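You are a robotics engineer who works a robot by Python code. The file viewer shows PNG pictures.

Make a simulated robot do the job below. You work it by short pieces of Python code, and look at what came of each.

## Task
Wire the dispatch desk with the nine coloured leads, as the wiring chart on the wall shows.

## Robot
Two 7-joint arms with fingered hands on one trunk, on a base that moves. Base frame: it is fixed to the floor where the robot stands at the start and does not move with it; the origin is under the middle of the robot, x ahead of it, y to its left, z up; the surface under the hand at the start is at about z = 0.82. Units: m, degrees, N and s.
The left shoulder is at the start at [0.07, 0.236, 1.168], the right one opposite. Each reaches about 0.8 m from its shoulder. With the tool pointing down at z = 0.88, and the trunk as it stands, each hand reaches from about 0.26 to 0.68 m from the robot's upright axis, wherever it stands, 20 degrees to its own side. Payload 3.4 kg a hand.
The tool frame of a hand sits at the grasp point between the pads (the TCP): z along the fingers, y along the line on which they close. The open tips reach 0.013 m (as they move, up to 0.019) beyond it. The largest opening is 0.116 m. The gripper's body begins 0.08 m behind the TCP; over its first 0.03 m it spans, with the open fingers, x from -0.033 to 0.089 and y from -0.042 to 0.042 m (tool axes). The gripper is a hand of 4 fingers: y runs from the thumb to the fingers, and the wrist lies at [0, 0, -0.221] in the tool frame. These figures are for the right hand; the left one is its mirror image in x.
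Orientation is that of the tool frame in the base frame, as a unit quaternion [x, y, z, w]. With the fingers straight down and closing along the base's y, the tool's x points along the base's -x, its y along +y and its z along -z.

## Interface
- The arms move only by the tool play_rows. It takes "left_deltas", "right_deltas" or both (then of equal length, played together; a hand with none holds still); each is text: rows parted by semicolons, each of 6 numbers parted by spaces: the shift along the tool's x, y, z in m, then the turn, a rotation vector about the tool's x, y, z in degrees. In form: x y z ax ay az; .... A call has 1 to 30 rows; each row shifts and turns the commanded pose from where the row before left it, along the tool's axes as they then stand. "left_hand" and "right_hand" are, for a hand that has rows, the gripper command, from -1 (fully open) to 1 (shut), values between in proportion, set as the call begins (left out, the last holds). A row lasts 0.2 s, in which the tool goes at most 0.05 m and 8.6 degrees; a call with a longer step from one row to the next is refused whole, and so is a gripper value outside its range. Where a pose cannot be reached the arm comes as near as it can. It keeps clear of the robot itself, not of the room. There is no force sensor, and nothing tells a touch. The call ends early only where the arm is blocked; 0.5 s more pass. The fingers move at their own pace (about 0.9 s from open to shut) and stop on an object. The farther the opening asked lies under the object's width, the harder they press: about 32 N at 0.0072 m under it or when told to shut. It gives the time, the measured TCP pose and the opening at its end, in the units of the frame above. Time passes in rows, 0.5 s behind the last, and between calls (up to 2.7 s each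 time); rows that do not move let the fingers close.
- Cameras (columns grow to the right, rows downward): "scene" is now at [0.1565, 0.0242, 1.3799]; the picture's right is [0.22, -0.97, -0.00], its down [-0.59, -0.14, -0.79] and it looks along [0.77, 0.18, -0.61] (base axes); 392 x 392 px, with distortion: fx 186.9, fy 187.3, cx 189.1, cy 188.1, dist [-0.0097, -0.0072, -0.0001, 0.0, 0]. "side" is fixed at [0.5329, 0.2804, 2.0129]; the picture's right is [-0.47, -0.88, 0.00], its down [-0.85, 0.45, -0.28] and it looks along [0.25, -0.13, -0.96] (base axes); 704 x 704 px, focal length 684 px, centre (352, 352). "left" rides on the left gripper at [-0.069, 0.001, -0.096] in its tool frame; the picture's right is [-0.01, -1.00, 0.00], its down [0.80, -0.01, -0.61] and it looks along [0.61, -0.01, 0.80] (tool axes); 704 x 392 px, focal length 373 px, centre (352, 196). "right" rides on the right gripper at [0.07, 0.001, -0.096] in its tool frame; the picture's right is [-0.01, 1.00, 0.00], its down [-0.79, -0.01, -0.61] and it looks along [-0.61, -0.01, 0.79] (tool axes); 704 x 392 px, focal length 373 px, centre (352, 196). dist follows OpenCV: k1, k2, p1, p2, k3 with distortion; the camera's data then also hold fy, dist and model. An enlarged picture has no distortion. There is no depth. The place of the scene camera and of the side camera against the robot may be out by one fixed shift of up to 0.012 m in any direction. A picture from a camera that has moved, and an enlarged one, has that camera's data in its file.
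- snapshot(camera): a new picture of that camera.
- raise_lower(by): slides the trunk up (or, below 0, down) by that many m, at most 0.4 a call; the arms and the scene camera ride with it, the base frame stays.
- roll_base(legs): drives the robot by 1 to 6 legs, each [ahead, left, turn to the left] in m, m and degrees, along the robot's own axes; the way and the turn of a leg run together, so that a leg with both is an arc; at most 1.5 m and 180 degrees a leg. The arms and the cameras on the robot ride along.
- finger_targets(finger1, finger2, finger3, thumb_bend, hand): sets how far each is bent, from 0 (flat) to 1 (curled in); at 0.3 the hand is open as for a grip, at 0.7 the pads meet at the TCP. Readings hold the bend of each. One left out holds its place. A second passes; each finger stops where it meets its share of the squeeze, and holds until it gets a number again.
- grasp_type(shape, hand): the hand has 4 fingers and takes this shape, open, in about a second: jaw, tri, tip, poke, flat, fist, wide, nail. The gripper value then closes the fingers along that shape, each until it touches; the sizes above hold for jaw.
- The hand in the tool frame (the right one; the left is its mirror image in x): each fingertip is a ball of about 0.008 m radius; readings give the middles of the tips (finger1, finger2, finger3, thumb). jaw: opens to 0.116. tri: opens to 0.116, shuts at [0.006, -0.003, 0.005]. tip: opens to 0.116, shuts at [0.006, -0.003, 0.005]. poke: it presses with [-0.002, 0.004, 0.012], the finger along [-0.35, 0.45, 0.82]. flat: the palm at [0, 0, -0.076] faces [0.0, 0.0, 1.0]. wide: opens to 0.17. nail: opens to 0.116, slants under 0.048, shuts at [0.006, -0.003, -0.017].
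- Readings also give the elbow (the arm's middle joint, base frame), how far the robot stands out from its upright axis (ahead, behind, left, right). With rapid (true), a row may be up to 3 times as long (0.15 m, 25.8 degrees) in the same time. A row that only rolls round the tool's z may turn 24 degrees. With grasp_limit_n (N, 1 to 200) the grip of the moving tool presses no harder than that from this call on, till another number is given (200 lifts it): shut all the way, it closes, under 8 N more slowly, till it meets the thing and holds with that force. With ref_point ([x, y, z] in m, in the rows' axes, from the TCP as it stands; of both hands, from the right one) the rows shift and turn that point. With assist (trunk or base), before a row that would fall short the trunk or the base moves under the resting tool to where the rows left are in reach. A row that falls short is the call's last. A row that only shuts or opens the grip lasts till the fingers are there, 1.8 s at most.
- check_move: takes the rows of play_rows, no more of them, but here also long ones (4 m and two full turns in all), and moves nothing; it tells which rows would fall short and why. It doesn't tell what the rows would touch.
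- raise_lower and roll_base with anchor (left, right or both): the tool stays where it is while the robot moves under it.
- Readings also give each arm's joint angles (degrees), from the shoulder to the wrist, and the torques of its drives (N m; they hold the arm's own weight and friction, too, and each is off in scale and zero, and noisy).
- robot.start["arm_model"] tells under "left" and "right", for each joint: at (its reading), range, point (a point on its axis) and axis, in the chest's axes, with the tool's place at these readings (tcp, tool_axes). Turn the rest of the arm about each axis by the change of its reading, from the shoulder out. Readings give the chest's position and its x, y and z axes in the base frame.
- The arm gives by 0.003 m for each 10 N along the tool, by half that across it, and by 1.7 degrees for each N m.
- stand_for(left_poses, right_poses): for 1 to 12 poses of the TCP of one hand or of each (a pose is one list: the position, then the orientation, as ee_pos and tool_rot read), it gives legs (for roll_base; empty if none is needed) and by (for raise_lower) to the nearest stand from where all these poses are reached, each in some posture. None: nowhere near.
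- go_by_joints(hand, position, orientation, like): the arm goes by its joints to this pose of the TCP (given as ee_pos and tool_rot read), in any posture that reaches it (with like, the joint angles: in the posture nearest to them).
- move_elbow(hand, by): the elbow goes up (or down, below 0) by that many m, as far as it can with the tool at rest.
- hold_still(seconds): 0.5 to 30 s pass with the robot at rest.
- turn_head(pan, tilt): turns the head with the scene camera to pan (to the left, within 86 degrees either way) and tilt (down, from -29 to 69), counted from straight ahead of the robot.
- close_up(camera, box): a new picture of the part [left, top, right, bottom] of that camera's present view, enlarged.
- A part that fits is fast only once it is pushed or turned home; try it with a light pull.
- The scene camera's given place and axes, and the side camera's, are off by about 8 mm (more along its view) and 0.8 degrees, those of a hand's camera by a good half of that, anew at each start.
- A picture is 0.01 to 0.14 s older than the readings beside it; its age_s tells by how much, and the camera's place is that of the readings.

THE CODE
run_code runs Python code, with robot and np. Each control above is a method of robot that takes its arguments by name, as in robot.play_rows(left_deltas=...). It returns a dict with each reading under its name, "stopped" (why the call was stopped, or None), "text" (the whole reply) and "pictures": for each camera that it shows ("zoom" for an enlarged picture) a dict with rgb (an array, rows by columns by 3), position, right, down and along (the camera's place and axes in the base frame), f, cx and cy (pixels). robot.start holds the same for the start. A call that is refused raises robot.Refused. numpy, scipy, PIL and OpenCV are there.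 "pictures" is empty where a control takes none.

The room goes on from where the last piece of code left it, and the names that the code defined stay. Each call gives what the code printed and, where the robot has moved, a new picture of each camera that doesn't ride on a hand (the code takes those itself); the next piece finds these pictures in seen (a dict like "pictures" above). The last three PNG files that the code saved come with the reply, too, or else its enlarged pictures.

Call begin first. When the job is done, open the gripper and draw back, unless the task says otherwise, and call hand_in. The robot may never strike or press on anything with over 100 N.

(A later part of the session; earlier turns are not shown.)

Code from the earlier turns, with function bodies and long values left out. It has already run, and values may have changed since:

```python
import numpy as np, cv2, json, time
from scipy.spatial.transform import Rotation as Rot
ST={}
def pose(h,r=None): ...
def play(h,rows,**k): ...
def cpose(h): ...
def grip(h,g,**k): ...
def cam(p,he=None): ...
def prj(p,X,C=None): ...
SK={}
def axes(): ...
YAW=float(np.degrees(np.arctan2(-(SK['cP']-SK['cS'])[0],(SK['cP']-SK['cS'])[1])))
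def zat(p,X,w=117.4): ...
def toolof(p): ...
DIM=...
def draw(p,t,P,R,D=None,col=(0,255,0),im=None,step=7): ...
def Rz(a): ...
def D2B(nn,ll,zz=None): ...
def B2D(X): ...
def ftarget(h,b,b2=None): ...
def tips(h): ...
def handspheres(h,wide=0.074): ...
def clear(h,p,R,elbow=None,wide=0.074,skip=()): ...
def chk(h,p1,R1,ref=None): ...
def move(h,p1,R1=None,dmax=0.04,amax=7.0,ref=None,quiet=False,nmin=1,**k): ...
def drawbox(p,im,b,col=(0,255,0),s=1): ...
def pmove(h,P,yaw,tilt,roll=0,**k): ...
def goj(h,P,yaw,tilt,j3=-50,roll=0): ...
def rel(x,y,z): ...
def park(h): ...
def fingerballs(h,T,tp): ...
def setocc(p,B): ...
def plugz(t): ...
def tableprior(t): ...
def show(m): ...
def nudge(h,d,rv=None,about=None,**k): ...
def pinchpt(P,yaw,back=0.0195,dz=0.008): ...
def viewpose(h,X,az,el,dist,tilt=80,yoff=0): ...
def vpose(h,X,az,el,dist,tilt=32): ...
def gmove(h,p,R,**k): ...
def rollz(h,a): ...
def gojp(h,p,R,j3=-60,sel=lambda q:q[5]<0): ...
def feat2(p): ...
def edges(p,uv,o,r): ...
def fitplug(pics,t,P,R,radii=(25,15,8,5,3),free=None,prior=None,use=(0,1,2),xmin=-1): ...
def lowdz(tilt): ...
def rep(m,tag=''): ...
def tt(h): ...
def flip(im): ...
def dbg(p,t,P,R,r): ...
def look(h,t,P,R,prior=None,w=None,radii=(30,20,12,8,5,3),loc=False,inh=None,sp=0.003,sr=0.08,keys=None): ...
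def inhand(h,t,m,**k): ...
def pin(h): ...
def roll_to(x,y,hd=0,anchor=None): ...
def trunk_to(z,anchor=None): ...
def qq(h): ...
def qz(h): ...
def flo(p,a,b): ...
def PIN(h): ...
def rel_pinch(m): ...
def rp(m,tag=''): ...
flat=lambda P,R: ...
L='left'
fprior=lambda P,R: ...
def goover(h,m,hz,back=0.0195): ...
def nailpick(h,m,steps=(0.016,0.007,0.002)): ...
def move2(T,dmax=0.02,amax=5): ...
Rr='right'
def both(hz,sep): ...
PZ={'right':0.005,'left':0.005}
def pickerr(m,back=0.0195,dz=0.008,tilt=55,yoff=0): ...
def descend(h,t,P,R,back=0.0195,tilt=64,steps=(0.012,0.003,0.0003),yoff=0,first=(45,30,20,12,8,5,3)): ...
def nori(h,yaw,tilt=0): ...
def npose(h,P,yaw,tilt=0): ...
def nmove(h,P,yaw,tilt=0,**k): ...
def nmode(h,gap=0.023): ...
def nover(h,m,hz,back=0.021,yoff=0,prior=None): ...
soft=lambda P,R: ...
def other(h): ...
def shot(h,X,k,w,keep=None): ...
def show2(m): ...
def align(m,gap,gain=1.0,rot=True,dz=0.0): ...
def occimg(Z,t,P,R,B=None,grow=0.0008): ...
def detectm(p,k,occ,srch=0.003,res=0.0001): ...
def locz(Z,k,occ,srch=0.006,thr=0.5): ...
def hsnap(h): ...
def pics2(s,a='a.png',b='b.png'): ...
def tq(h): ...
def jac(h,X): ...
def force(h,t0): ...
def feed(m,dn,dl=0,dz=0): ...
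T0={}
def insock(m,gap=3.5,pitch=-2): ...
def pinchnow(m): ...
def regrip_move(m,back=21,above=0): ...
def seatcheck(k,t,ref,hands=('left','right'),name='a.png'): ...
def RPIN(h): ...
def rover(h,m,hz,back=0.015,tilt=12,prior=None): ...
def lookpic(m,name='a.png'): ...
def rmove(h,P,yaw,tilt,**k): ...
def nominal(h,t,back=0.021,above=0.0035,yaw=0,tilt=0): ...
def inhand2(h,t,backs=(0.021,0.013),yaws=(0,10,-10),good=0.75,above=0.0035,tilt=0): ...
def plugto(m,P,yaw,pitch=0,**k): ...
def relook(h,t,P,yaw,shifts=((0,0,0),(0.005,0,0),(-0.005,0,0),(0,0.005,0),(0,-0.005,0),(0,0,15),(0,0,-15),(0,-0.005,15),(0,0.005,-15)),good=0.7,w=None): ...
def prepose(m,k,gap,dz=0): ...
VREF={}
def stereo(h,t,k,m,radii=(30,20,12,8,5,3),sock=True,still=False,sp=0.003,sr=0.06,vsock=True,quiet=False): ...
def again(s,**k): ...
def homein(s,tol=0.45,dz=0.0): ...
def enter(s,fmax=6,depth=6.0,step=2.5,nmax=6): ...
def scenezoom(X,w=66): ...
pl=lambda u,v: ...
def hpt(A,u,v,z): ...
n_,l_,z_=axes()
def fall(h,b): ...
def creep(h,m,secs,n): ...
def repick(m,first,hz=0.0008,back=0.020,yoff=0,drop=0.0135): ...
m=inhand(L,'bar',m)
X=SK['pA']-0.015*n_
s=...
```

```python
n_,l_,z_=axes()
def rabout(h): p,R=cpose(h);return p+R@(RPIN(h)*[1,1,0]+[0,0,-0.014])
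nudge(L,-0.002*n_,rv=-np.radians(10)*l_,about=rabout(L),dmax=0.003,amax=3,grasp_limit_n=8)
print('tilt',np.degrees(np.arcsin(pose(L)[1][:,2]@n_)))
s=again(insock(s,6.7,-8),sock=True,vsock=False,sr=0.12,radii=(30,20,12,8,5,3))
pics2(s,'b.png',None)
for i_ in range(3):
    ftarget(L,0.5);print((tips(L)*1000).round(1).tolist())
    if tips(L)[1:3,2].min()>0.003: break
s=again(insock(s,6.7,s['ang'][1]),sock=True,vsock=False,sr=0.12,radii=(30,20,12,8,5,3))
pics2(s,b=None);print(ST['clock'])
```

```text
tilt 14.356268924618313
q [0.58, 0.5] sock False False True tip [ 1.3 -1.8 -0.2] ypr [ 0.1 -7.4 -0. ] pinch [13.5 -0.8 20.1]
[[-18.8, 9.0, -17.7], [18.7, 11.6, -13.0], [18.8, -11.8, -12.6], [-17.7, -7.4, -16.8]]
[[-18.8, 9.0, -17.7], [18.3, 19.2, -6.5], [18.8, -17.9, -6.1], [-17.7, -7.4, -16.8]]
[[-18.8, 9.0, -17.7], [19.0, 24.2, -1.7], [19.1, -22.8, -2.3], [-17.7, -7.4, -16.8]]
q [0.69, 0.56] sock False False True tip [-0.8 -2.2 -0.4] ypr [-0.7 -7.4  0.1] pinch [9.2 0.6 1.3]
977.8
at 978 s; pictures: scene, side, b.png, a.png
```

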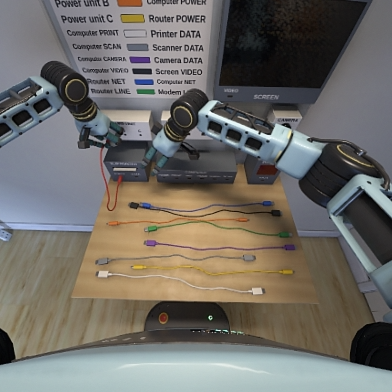

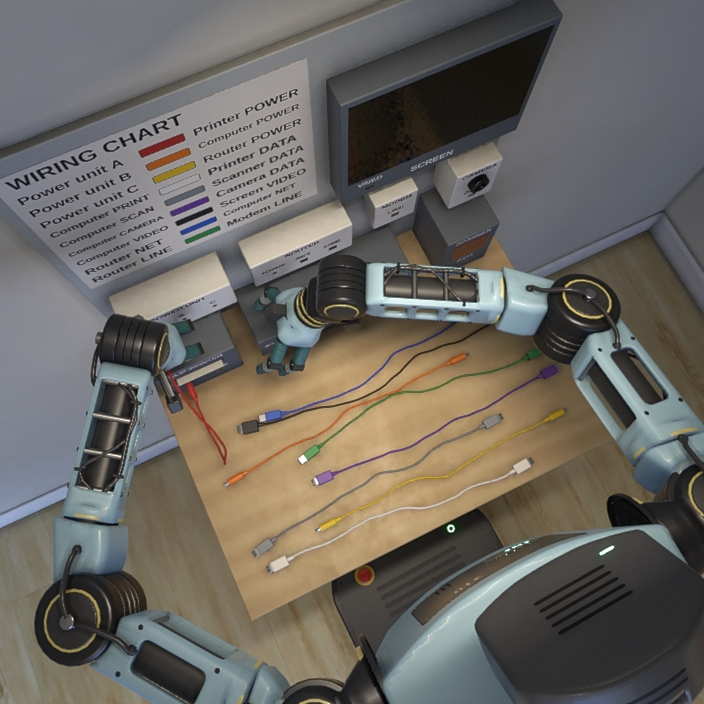

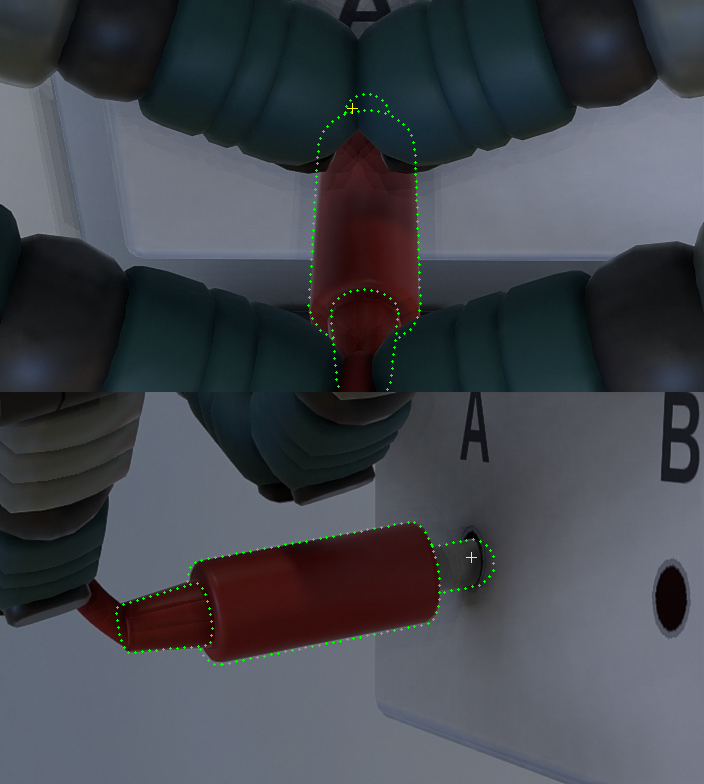

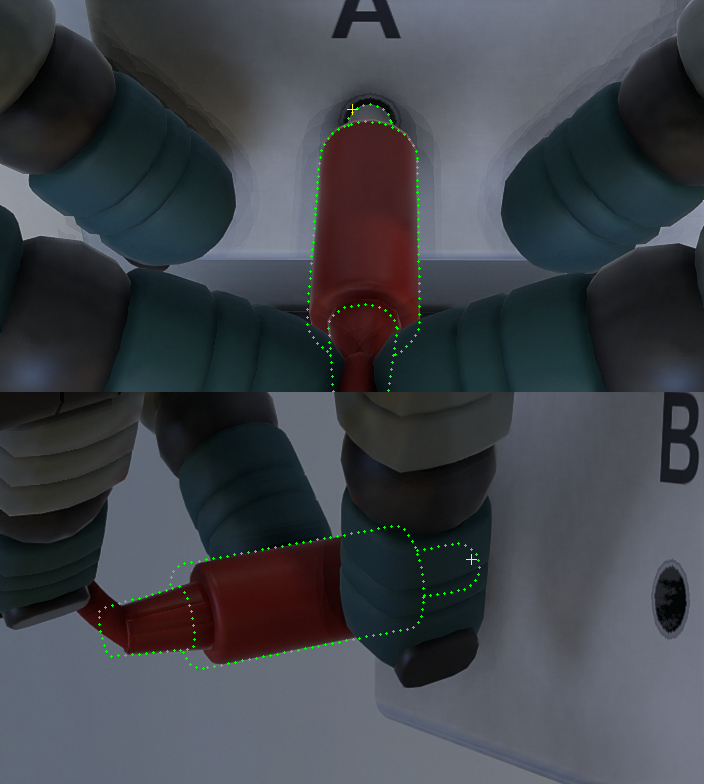

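```python
def tiplock(s,gap=None,pitch=None,it=2,**k):
    """the tip is known to be in the socket: correct the hand camera's sideways place by it"""
    n,l,z=axes()
    for i in range(it):
        o=dict(s);o['adc']=(s['adc'] if s.get('adc') is not None else 0)-l*s['tip'][1]/1000
        if gap is not None and i==0: o=insock(o,gap,pitch)
        s=again(o,sock=False,vsock=False,**k)
        if abs(s['tip'][1])<0.4: break
    return s
feed(s,0,0,-1.5)
s=tiplock(s,6.7,-7,sr=0.1,radii=(30,20,12,8,5,3));pics2(s,'b.png',None)
print((tips(L)*1000).round(1).tolist())
if -2.5<rel_pinch(s)[2]<2 and s['tip'][0]>1:
    play(L,[[0]*6],grasp_limit_n=16)
    for i_ in range(3):
        ftarget(L,0.76);print((tips(L)*1000).round(1).tolist())
        if tips(L)[1,1]-tips(L)[2,1]<0.028: break
    s=tiplock(s,sr=0.1,radii=(30,20,12,8,5,3))
pics2(s,b=None);print(ST['clock'],force(L,T0[L]))
```

```text
fed 0 moved [ 0.2 -0.3 -1. ] F [ 2.5 -0.2 -0.8]
q [0.89, 0.74] sock False False True tip [ 0.7 -1.2 -0.3] ypr [-0.8 -9.2  0.1] pinch [ 9.6  0.3 -0.7]
q [0.91, 0.76] sock False False True tip [ 0.9 -0.  -0.4] ypr [-0.8 -9.4  0. ] pinch [ 9.8  0.3 -0.5]
[[-18.8, 9.0, -17.7], [19.5, 27.3, -0.1], [19.5, -26.7, 0.0], [-17.7, -7.4, -16.8]]
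978.7 [ 2.5 -0.2 -0.8]
at 979 s; pictures: scene, side, b.png, a.png
```

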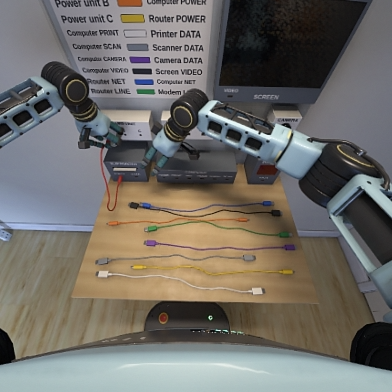

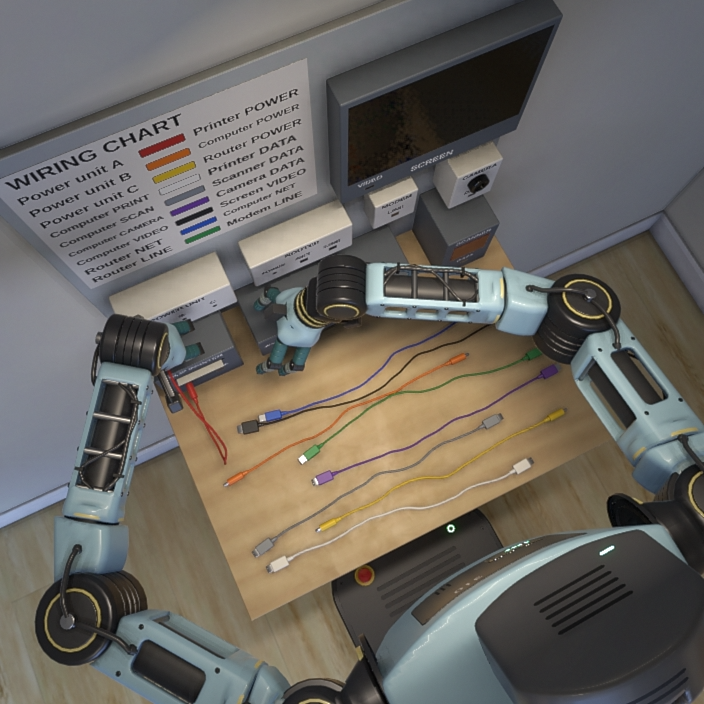

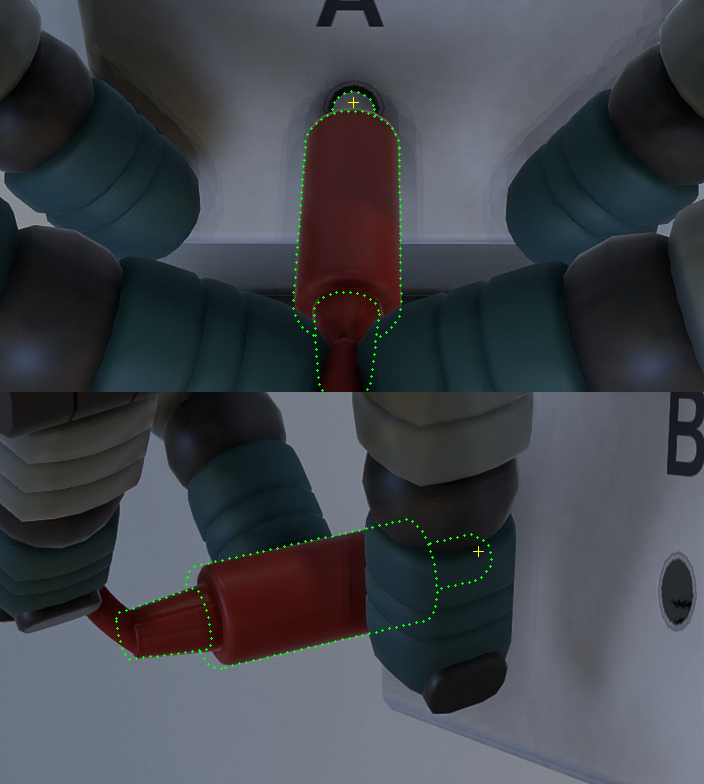

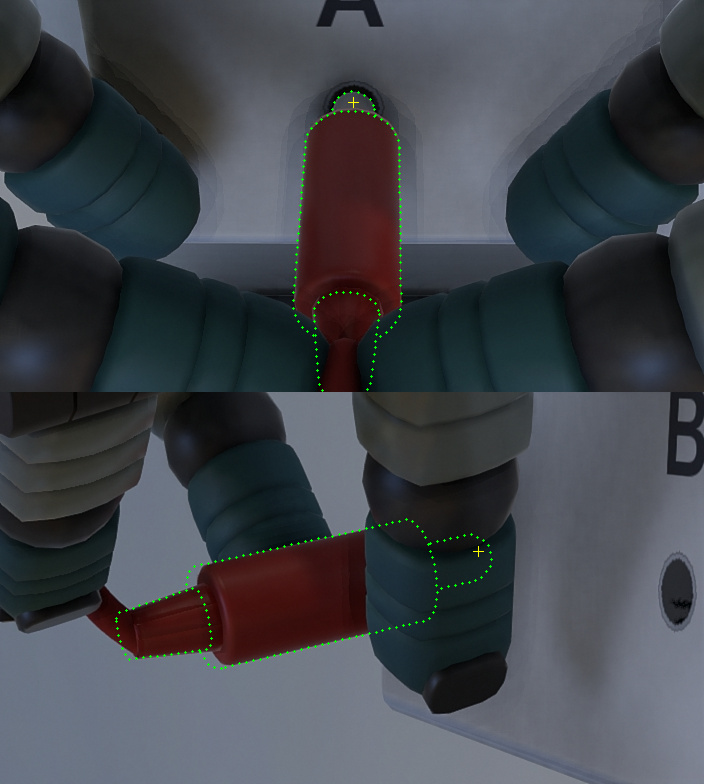

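```python
play(L,[[0]*6],grasp_limit_n=16)
for i_ in range(3):
    ftarget(L,0.76);print((tips(L)*1000).round(1).tolist())
    if tips(L)[1,1]-tips(L)[2,1]<0.028: break
s=tiplock(s,sr=0.1,radii=(30,20,12,8,5,3))
pics2(s,b=None);print(ST['clock'],force(L,T0[L]))
```

```text
[[-18.8, 9.0, -17.7], [19.3, 11.0, 2.0], [19.3, -12.1, 1.8], [-17.7, -7.4, -16.8]]
q [0.95, 0.65] sock False False True tip [ 1.1  0.  -0.4] ypr [-1.2 -9.5  0.1] pinch [ 9.9 -0.2 -2.2]
981.0 [1.4 0.5 0.1]
at 981 s; pictures: scene, side, a.png
```

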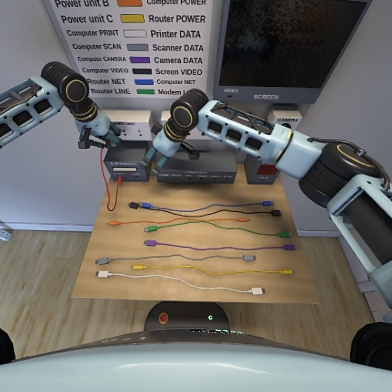

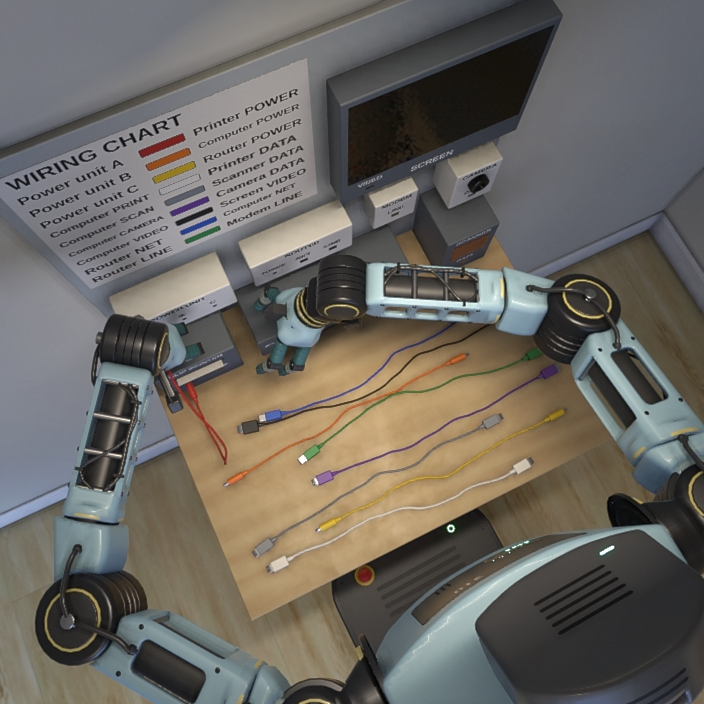

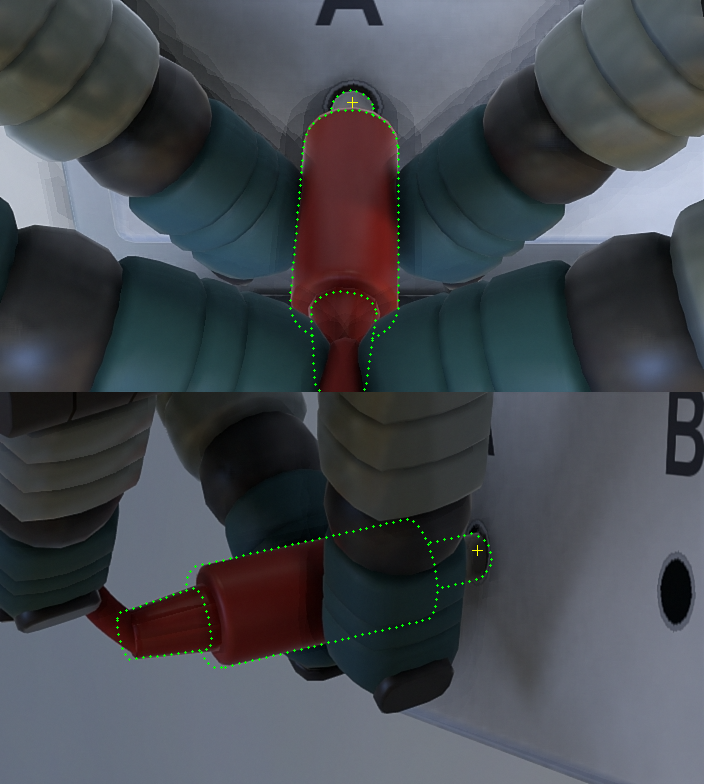

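```python
pc,Rc=cpose(L);tipc=pc+Rc@(s['Pt']+s['Rt'][:,0]*0.009)
nudge(L,0.0003*n_,rv=np.radians(6.5)*l_,about=tipc,dmax=0.003,amax=2)
s=tiplock(s,it=1)
def pushin(s,fmax=17,step=2,nmax=9,look=True):
    h=s['h']
    for i in range(nmax):
        F=force(h,T0[h]);feed(s,step,-np.clip(F[1],-4,4)*0.08,-np.clip(F[2],-4,4)*0.08)
        if look: s=tiplock(s,it=1)
        if force(h,T0[h])[0]>fmax: break
    return s
s=pushin(s)
pics2(s,b=None)
```

```text
q [0.86, 0.7] sock False False True tip [ 0.8  0.  -0.4] ypr [-0.2 -4.  -0.6] pinch [ 8.8 -0.1 -3.3]
  fed 2 moved [ 0.  -0.5  1.4] F [5.4 0.2 0.8]
q [0.9, 0.66] sock False False True tip [ 2.5  0.6 -0.4] ypr [-1.  -4.  -0.4] pinch [ 9.1 -0.2 -2.7]
  fed 2 moved [2.4 1.3 0. ] F [6.2 0.1 1.4]
q [0.76, 0.58] sock False False True tip [ 0.9 -0.5 -0.5] ypr [-1.5 -4.7 -0.4] pinch [ 6.8 -0.2 -4. ]
  fed 2 moved [ 2.1 -0.  -0.9] F [5.8 0.3 3. ]
q [0.78, 0.75] sock False False True tip [ 2.6 -0.4 -0.2] ypr [-1.8 -5.8 -0.4] pinch [ 6.1 -0.2 -3. ]
  fed 2 moved [ 2.9 -0.4 -1. ] F [6.9 0.2 0.8]
q [0.76, 0.75] sock False False True tip [ 2.6  0.9 -0.4] ypr [-1.7 -6.8 -0.6] pinch [ 3.9 -0.2 -3.9]
  fed 2 moved [ 1.9 -0.1 -0.4] F [7.3 0.2 1.6]
q [0.58, 0.55] sock False False True tip [-0.1 -0.9 -0.5] ypr [-1.4 -6.9 -0.6] pinch [ 0.5  0.  -5.3]
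  fed 2 moved [0.4 0.1 0.1] F [8.2 0.6 3.3]
q [0.63, 0.54] sock False False True tip [ 0.1  0.  -0.6] ypr [-1.4 -7.  -0.6] pinch [ 0.2 -0.  -5.1]
  fed 2 moved [ 1.1 -0.3  0.3] F [15.1 -0.7  3.4]
q [0.75, 0.81] sock False False True tip [ 2.9  0.6 -0.3] ypr [-1.7 -6.6 -0.5] pinch [ 0.3  0.  -4.3]
  fed 2 moved [ 0.1 -0.1 -0.1] F [18.9 -0.4  0.9]
q [0.83, 0.81] sock False False True tip [ 2.8  0.1 -0.3] ypr [-1.6 -6.6 -0.5] pinch [ 0.1  0.1 -4.4]
at 988 s; pictures: scene, side, a.png
```

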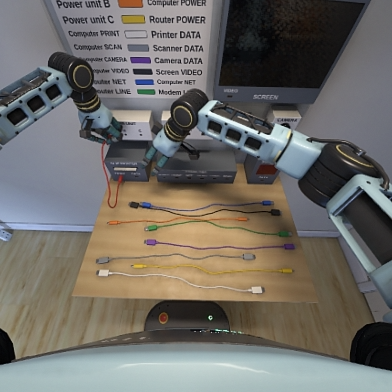

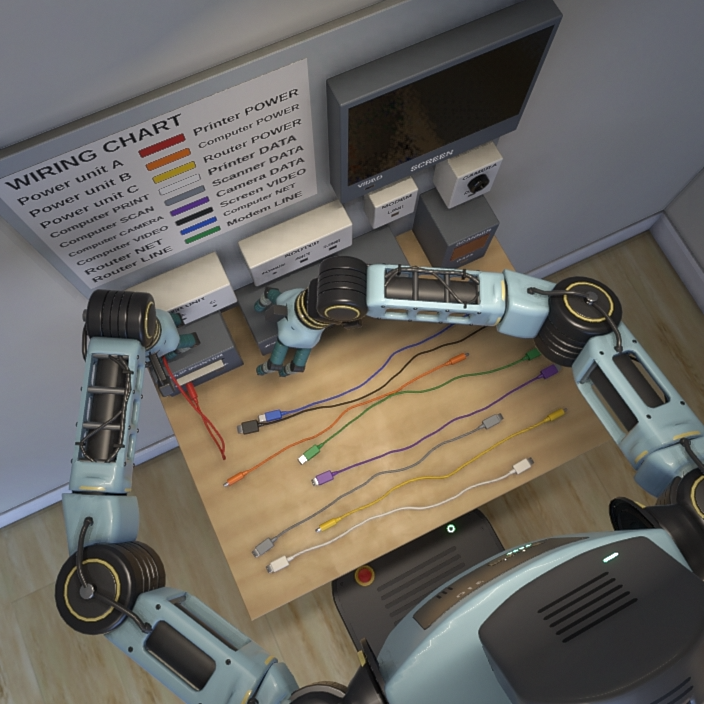

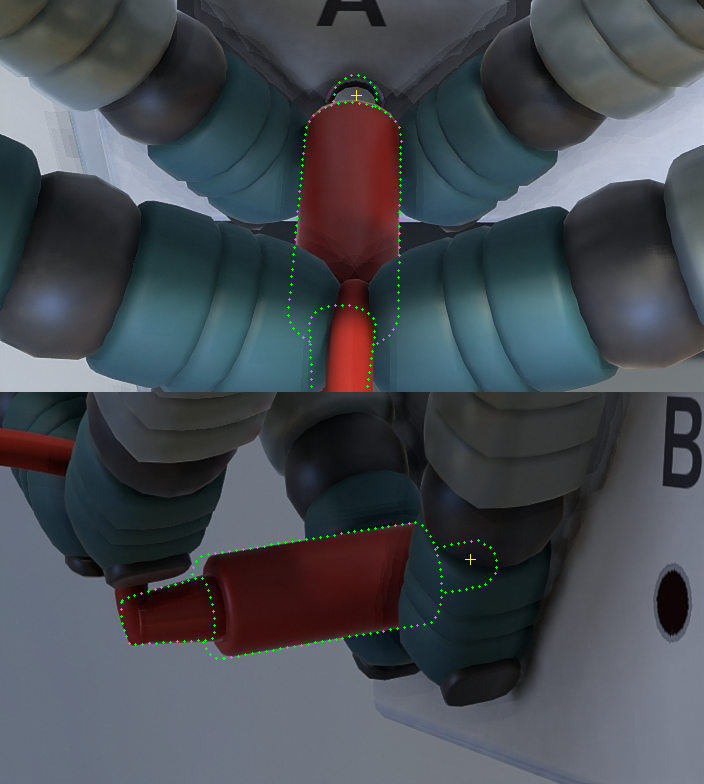

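```python
print((tips(L)*1000).round(1).tolist(),ST['left_bend'])
for i_ in range(4):
    feed(s,-2)
    if force(L,T0[L])[0]<4: break
play(L,[[0]*6],grasp_limit_n=8)
ftarget(L,0.55);print((tips(L)*1000).round(1).tolist())
if tips(L)[1,1]-tips(L)[2,1]<0.031: ftarget(L,0.55);print((tips(L)*1000).round(1).tolist())
feed(s,-6,0,2)
s=tiplock(s,5.5,-6,sr=0.1,radii=(30,20,12,8,5,3))
pics2(s,b=None)
```

```text
[[-18.8, 9.0, -17.7], [19.3, 11.0, 2.0], [19.3, -12.1, 1.8], [-18.2, -9.0, -17.8]] [0.75, 0.69, 0.68, 0.53]
  fed -2 moved [-0.1 -0.  -0.3] F [15.6 -0.5 -0.8]
  fed -2 moved [-0.1 -0.   0. ] F [11.8 -0.2  1.5]
  fed -2 moved [-0.6 -0.9  1.4] F [ 6.1 -0.3 -1.4]
  fed -2 moved [-0.4 -0.7 -1.7] F [ 0.1 -0.3 -1.6]
[[-19.2, 9.1, -17.0], [19.1, 23.2, 3.1], [18.9, -24.1, 3.3], [-18.2, -9.0, -17.8]]
  fed -6 moved [-7.2  1.1  0.7] F [-0.2 -0.3 -0.2]
q [0.89, 0.71] sock False False True tip [ 3.6 -0.  -0.3] ypr [-1.7 -3.6  0.1] pinch [ 8.   0.3 -5.5]
at 994 s; pictures: scene, side, a.png
```

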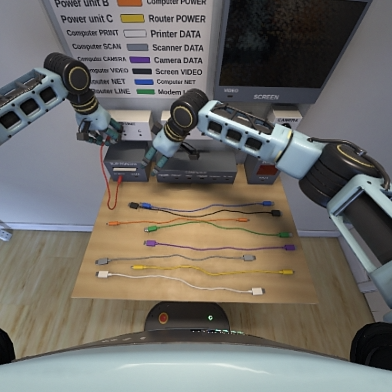

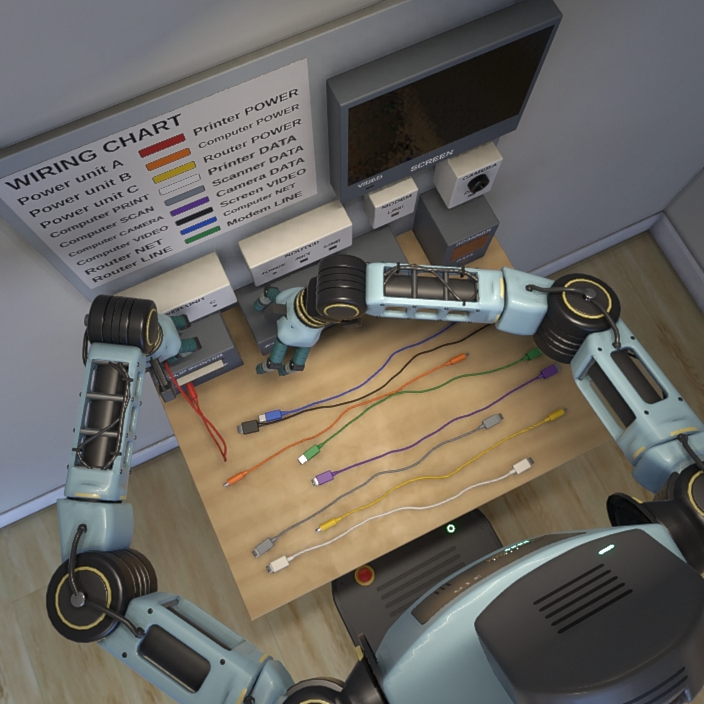

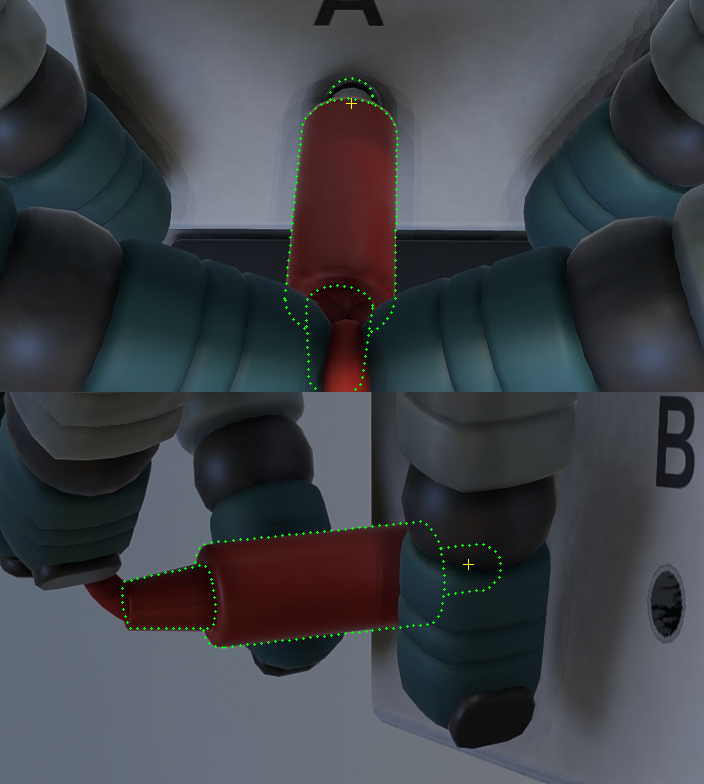

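```python
nudge(L,-0.009*n_-0.006*z_,rv=-np.radians(15)*l_,about=rabout(L),dmax=0.003,amax=3)
s=tiplock(s,5.3,-4,sr=0.1,radii=(30,20,12,8,5,3))
print((tips(L)*1000).round(1).tolist())
pics2(s,b=None)
```

```text
q [0.61, 0.34] sock False False True tip [-0.3 -0.2 -1.1] ypr [-0.2  1.5  0. ] pinch [ 9.6 -0.6 -3.6]
[[-19.2, 9.1, -17.0], [19.8, 30.2, 4.4], [19.6, -30.6, 5.7], [-18.2, -9.0, -17.8]]
at 996 s; pictures: scene, side, a.png
```

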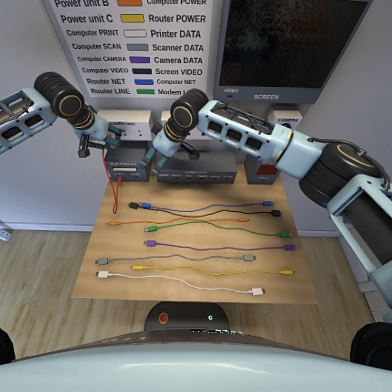

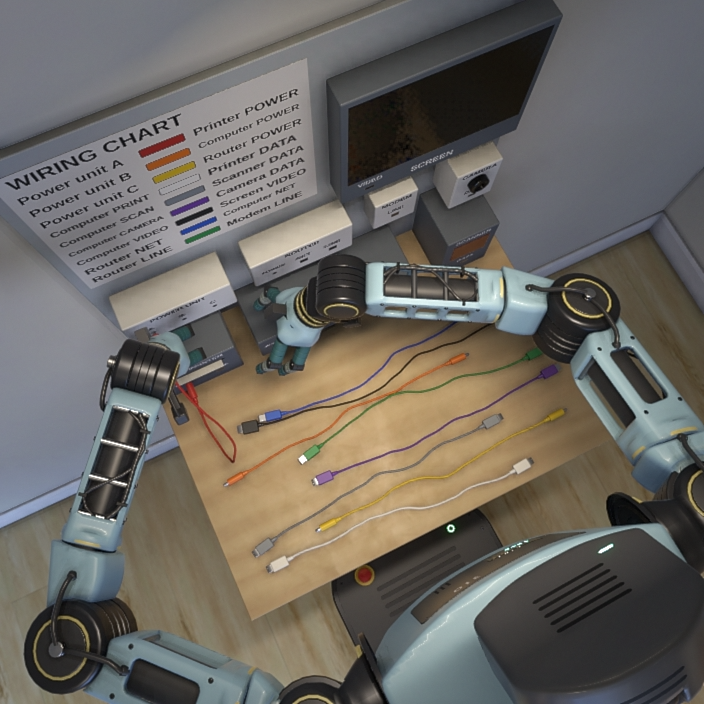

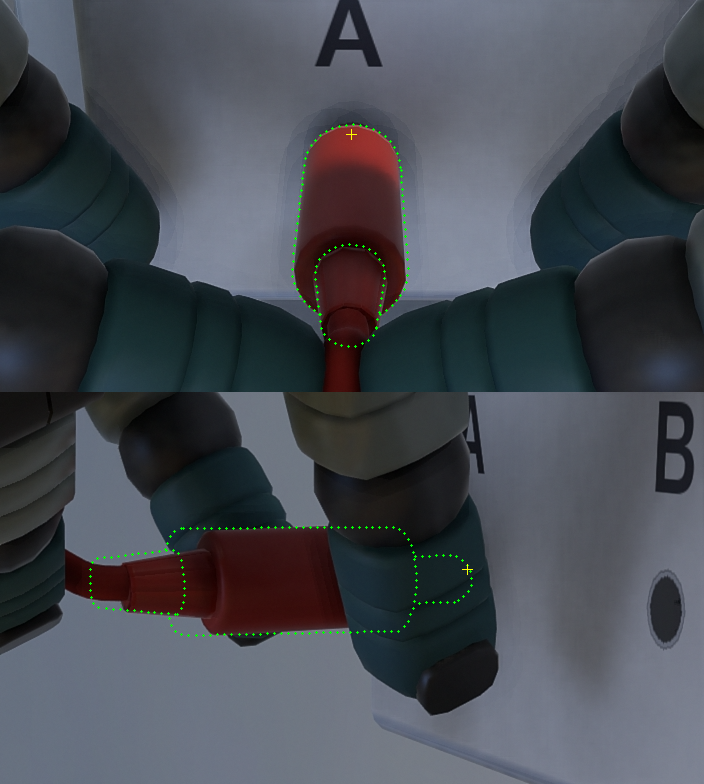

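```python
nudge(L,0.0005*z_,rv=-np.radians(3.5)*l_,about=rabout(L),dmax=0.003,amax=3,grasp_limit_n=200)
T0[L]=tq(L)
for i_ in range(2):
    ftarget(L,0.82);print((tips(L)*1000).round(1).tolist(),ST['left_bend'])
    if tips(L)[1,1]-tips(L)[2,1]<0.028: break
s=tiplock(s,5.3,0,sr=0.1,radii=(12,8,5,3),sp=0.0015);pics2(s,'b.png',None)
print(force(L,T0[L]))
for i_ in range(4):
    feed(s,2);s=tiplock(s,it=1,radii=(12,8,5,3))
    if force(L,T0[L])[0]>17: break
pics2(s,b=None)
```

```text
[[-19.2, 9.1, -17.0], [19.1, 11.4, 1.2], [19.3, -11.5, 1.2], [-18.2, -7.5, -16.5]] [0.75, 0.7, 0.69, 0.53]
q [0.52, 0.63] sock False False True tip [ 3.1  0.1 -0.1] ypr [1.  0.9 0. ] pinch [14.4  0.4  3.1]
[-0.3 -0.1  0.1]
  fed 2 moved [0.1 0.1 0.5] F [1.4 0.1 1.8]
q [0.26, 0.59] sock False False True tip [ 3.7  2.  -0.3] ypr [2.1 1.6 0.1] pinch [15.6  0.5  2.7]
  fed 2 moved [ 1.   0.5 -0.5] F [7.4 0.  1.2]
q [0.39, 0.53] sock False False True tip [ 3.1  0.7 -0.1] ypr [3.1 2.2 0.1] pinch [14.6  0.8  2.4]
  fed 2 moved [ 1.1  0.5 -0.3] F [10.7 -0.1  0.5]
q [0.43, 0.36] sock False False True tip [ 4.6 -1.2  0.1] ypr [2.7 2.  0.2] pinch [14.3  1.6  3.3]
  fed 2 moved [ 2.4 -0.3  1.1] F [ 7.1  0.1 -2.2]
q [0.35, 0.11] sock False False True tip [7.7 2.2 4.2] ypr [ 3.3 -1.   0.1] pinch [15.3  2.5  4.9]
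at 1000 s; pictures: scene, side, b.png, a.png
```

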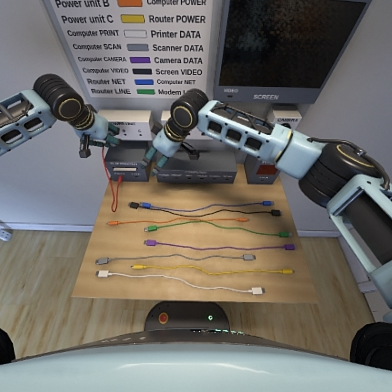

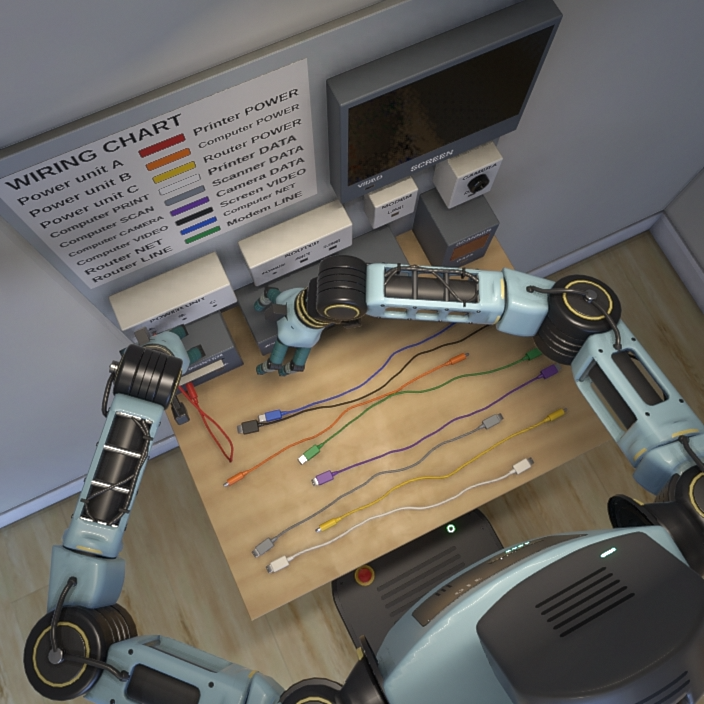

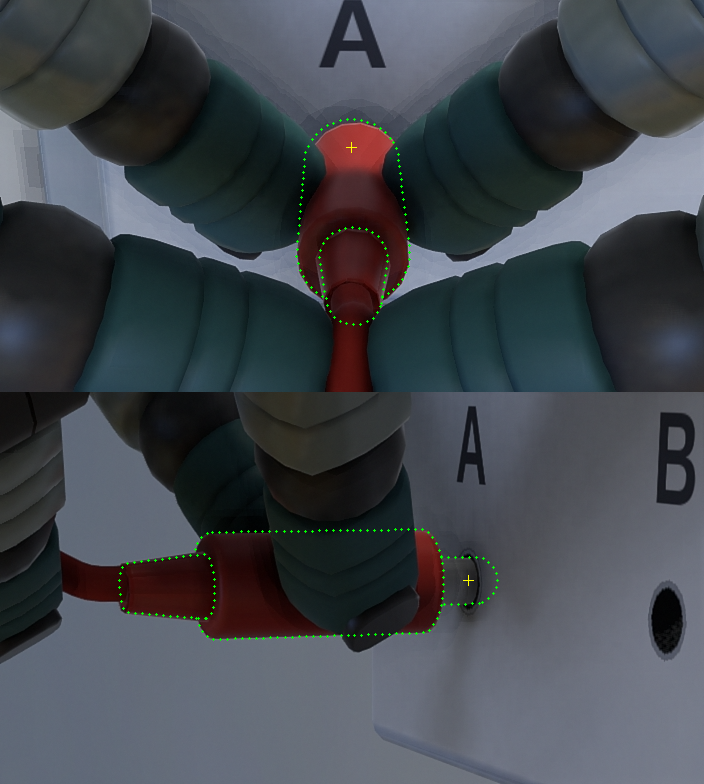

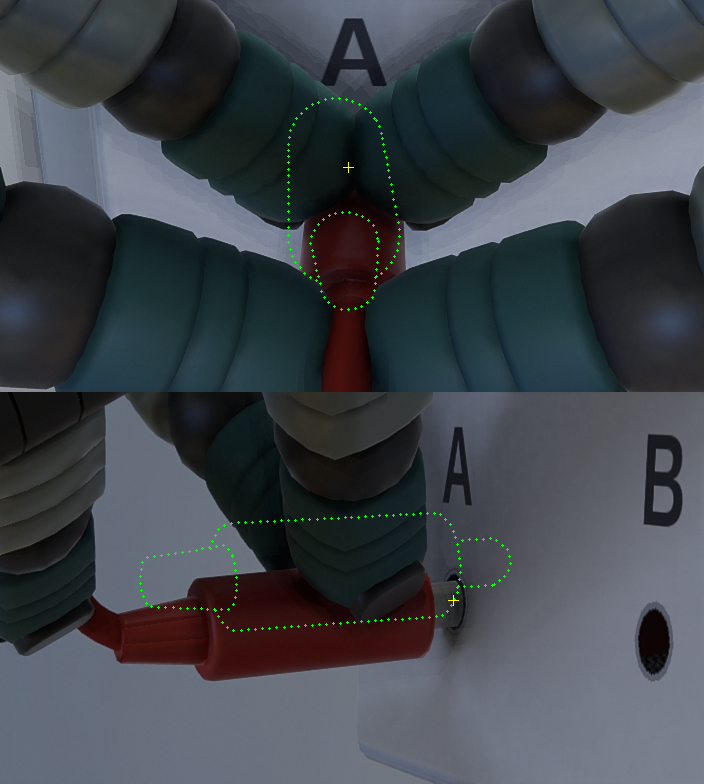

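```python
feed(s,-3,0,0.5)
for g_ in (0.022,0.027):
    grip(L,1-2*g_/0.116,grasp_limit_n=200);print((tips(L)*1000).round(1).tolist())
    if tips(L)[0,1]-tips(L)[3,1]>0.03: break
PZ[L]=-0.018
def gopinch(h,k,back,dz,tilt,s):
    """front pinch to a place given against the socket, by the hand camera's last correction"""
    n,l,z=axes();P=SK[k]-back/1000*n+dz/1000*z-(s['adc'] if s.get('adc') is not None else 0)
    p,R=npose(h,P,YAW,tilt);pm,Rm=pose(h);pc,Rc=cpose(h)
    return move(h,p+(pc-pm),R,ref=PIN(h),dmax=0.008,amax=4,quiet=True)
gopinch(L,'pA',25,4,4,s)
s=tiplock(s,4.5,-4,sr=0.1,radii=(30,20,12,8,5,3))
pics2(s,b=None)
```

```text
fed -3 moved [-0.1 -0.  -0.1] F [ 3.9 -0.  -3.9]
[[-19.0, 19.5, -17.0], [19.2, 20.2, -17.5], [19.3, -19.9, -18.2], [-17.2, -20.1, -17.1]]
q [0.45, 0.53] sock False False True tip [ 2.5 -3.   0.3] ypr [ 0.3 -2.7 -0. ] pinch [18.2  2.3  4.6]
q [0.6, 0.44] sock False False True tip [ 1.6 -0.4 -0.5] ypr [-0.3 -2.  -0. ] pinch [17.3  2.2  5. ]
at 1003 s; pictures: scene, side, a.png
```

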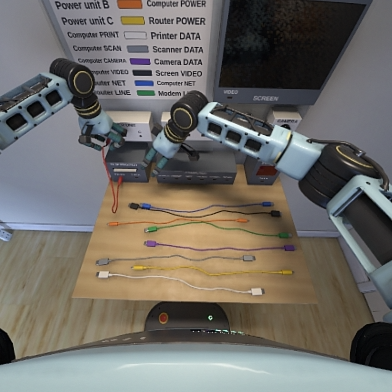

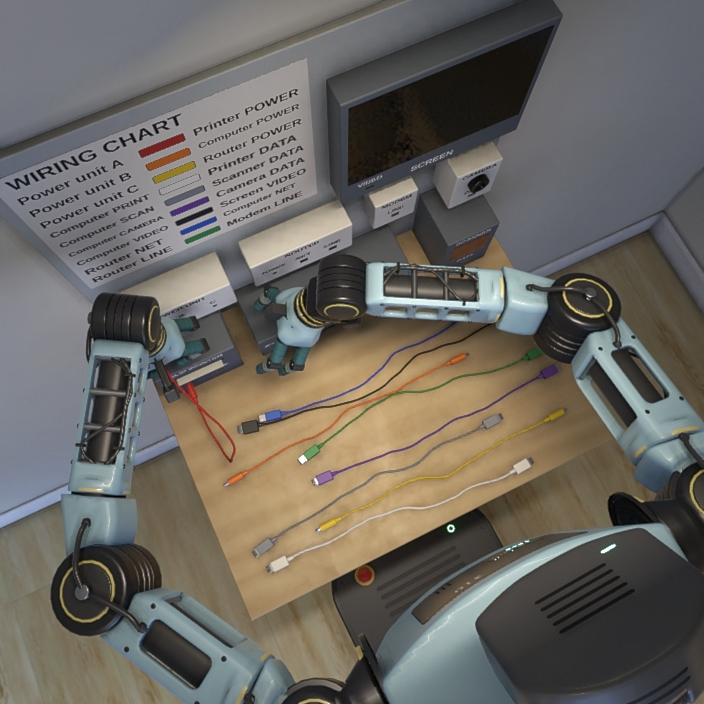

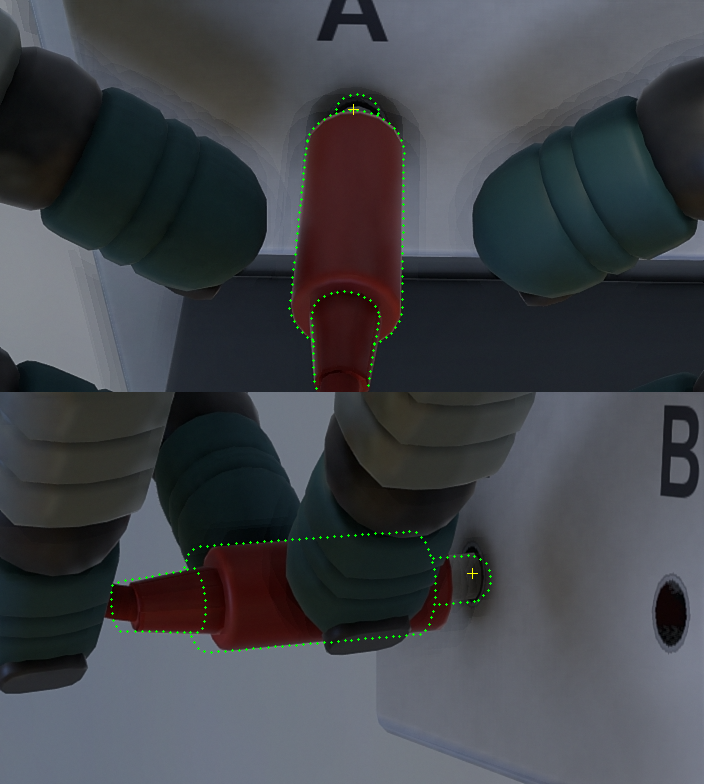

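```python
lib34='''
def sockfit(s,gaps=None,quiet=False):
    """plug standing in its socket: depth and pitch from the side view, then the hand's place against the plug"""
    h,t,k=s['h'],s['t'],s['k'];n,l,z=axes();A=hsnap(h);V=hsnap(other(h));TL=DIM[t][4]/1000
    if s.get('adc') is not None: A['dc']=s['adc']
    V['dc']=s['vdc'];rdc=s.get('rdc')
    if VREF.get(k) and rdc is not None:
        Zr=zat(V,SK[VREF[k]],w=117.4);Zr['dc']=rdc
        if locz(Zr,VREF[k],np.zeros(Zr['rgb'].shape[:2],np.uint8)): rdc=Zr['dc'];V['dc']=rdc+(s['vdel'] if s.get('vdel') is not None else 0)
    X=SK[k]-0.02*n
    Z=zat(A,X,w=max(117.4,0.058*373/np.linalg.norm(X-cam(A)[0])*704/392*0.85));Zv=zat(V,X,w=max(117.4,0.058*373/np.linalg.norm(X-cam(V)[0])*1.2))
    T=toolof(Z);B=fingerballs(h,T,A['tips']);setocc(Zv,B);Rn=Rz(YAW);best=None
    def pr(P,R):
        a=P+R[:,0]*((SK[k]+0.001*n-P)@n)-SK[k];rv=Rot.from_matrix(Rn.T@R).as_rotvec()
        return np.r_[a@l/0.0001,a[2]/0.0004,rv/np.array([0.003 if t=='bar' else 0.02,0.1,0.01])]
    g0=DIM[t][4]-s['tip'][0]
    for g in (gaps or (max(g0,0),max(g0-3,0),g0+2.5)):
        R0=Rn@Rot.from_euler('y',np.clip(s['ang'][1],-6,3),degrees=True).as_matrix()
        P,R,D,q=fitplug([Zv],t,SK[k]-R0[:,0]*g/1000,R0,radii=(24,16,10,6,4,3),prior=pr,use=(0,2))
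        if q and (best is None or q[0]>best[2][0]): best=(P,R,q)
    Pv,Rv,qv=best;setocc(Z,B);bh=None;ray=Pv-0.015*n-cam(Z)[0];ray/=np.linalg.norm(ray)
    for dd in (np.zeros(3),T[0]+T[1]@s['Pt']-Pv):
        ph=lambda P,R:np.r_[(P-Pv)@ray/0.001,(P-Pv)/0.004,Rot.from_matrix(Rv.T@R).as_rotvec()/np.array([0.003 if t=='bar' else 0.03,0.01,0.05])]
        P,R,D,q=fitplug([Z],t,Pv+(dd if np.linalg.norm(dd)<0.006 else 0.002*l),Rv,radii=(35,24,16,10,6,4,3),prior=ph,use=(0,2))
        if q and (bh is None or q[0]>bh[2][0]): bh=(P,R,q)
        if bh and bh[2][0]>0.7: break
    P,R,qh=bh
    if qh[0]>0.4: Z['dc']=Z.get('dc',np.zeros(3))+(Pv-P)
    T=toolof(Z);Z['ok']=Zv['ok']=False
    o=dict(s);o.update(P=Pv,R=R,q=[qh[0],qv[0]],T=T,Z=Z,Zv=Zv,A=A,V=V,Pt=T[1].T@(Pv-T[0]),Rt=T[1].T@R,adc=Z.get('dc'),vdc=Zv.get('dc'),rdc=rdc)
    d=Pv+Rv[:,0]*TL-SK[k];o['tip']=np.array([d@n,d@l,d[2]])*1000;o['ang']=Rot.from_matrix(Rn.T@R).as_euler('ZYX',degrees=True)
    if not quiet: print('q',o['q'],'depth',o['tip'][0].round(1),'ypr',o['ang'].round(1),'pinch',rel_pinch(o).round(1),'adc',(o['adc']*1000).round(1) if o['adc'] is not None else None)
    return o
def pushin(s,fmax=17,step=2,nmax=9,minback=9,maxabove=3):
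    h=s['h']
    for i in range(nmax):
        F=force(h,T0[h]);feed(s,step,-np.clip(F[1],-4,4)*0.06,-np.clip(F[2],-4,4)*0.06)
        s=sockfit(s);globals()['s']=s;r=rel_pinch(s)
        if force(h,T0[h])[0]>fmax or (min(s['q'])>0.45 and (r[0]<minback or r[2]>maxabove)): break
    return s
def pulltest(s,F=-3.5):
    h=s['h']
    for i in range(9):
        f=force(h,T0[h])[0];feed(s,-3.5 if f>9 else -2)
        if force(h,T0[h])[0]<F: break
    s=sockfit(s);feed(s,1.5);return s
'''
open('lib34.py','w').write(lib34);exec(lib34)
s=sockfit(s,gaps=(4.5,3,6))
regrip_move(s,20.5,-2.0)
s=sockfit(s);pics2(s,b=None)
```

```text
q [0.81, 0.68] depth 3.9 ypr [-0.3 -4.  -0. ] pinch [18.9  2.3  7. ] adc [-0.5  1.   0. ]
  regrip move [-1.   2.3 -9.1]
q [0.85, 0.82] depth 3.9 ypr [-0.3 -3.4  0. ] pinch [21.2 -1.7 -1.6] adc [-1.4  0.8  1. ]
at 1004 s; pictures: scene, side, a.png
```

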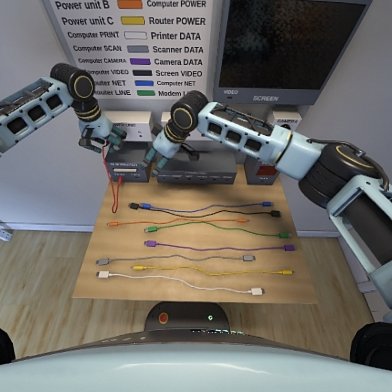

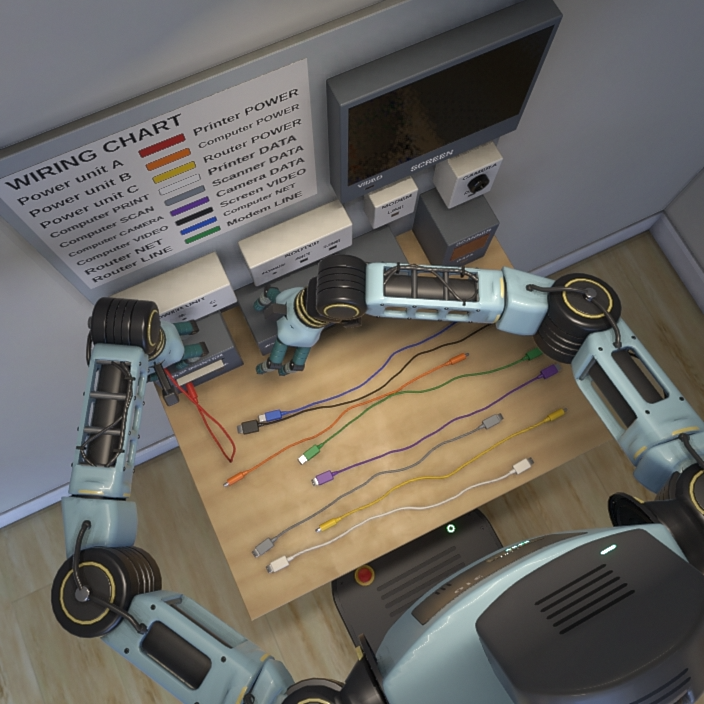

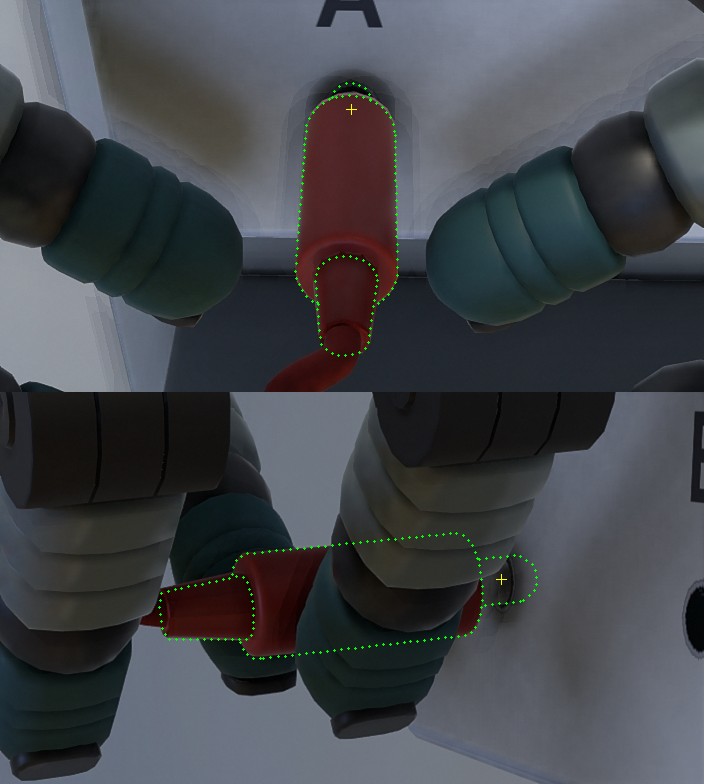

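```python
def show2(m):
    ims=[]
    for key in('Z','Zv'):
        im=draw(m[key],m['t'],m['P'],m['R']);u,v=prj(m[key],SK[m['k']]);cv2.drawMarker(im,(int(round(u)),int(round(v))),(255,255,0),cv2.MARKER_CROSS,10,1)
        c,Rc,f=cam(m[key])
        for t_ in np.array(m['A']['tips']):
            X=m['T'][0]+m['T'][1]@t_;u,v=prj(m[key],X);r=0.008*f/((X-c)@Rc[:,2])
            if abs(u)<2000 and abs(v)<2000: cv2.circle(im,(int(u),int(v)),int(r),(255,128,255),1)
        ims.append(flip(im) if m[key]['down'][2]>0 else im)
    return ims
pics2(s,b=None)
print(cam(s['Zv'])[0],B2D(cam(s['Zv'])[0]),s['vdc'],s['rdc'],s['vdel'])
```

```text
[0.8159 0.1322 1.0371] [0.8092 0.1685 1.0371] [ 0.0016 -0.0011 -0.0012] [ 0.0016 -0.0011 -0.001 ] [-0.0001  0.     -0.0001]
at 1004 s; pictures: a.png
```

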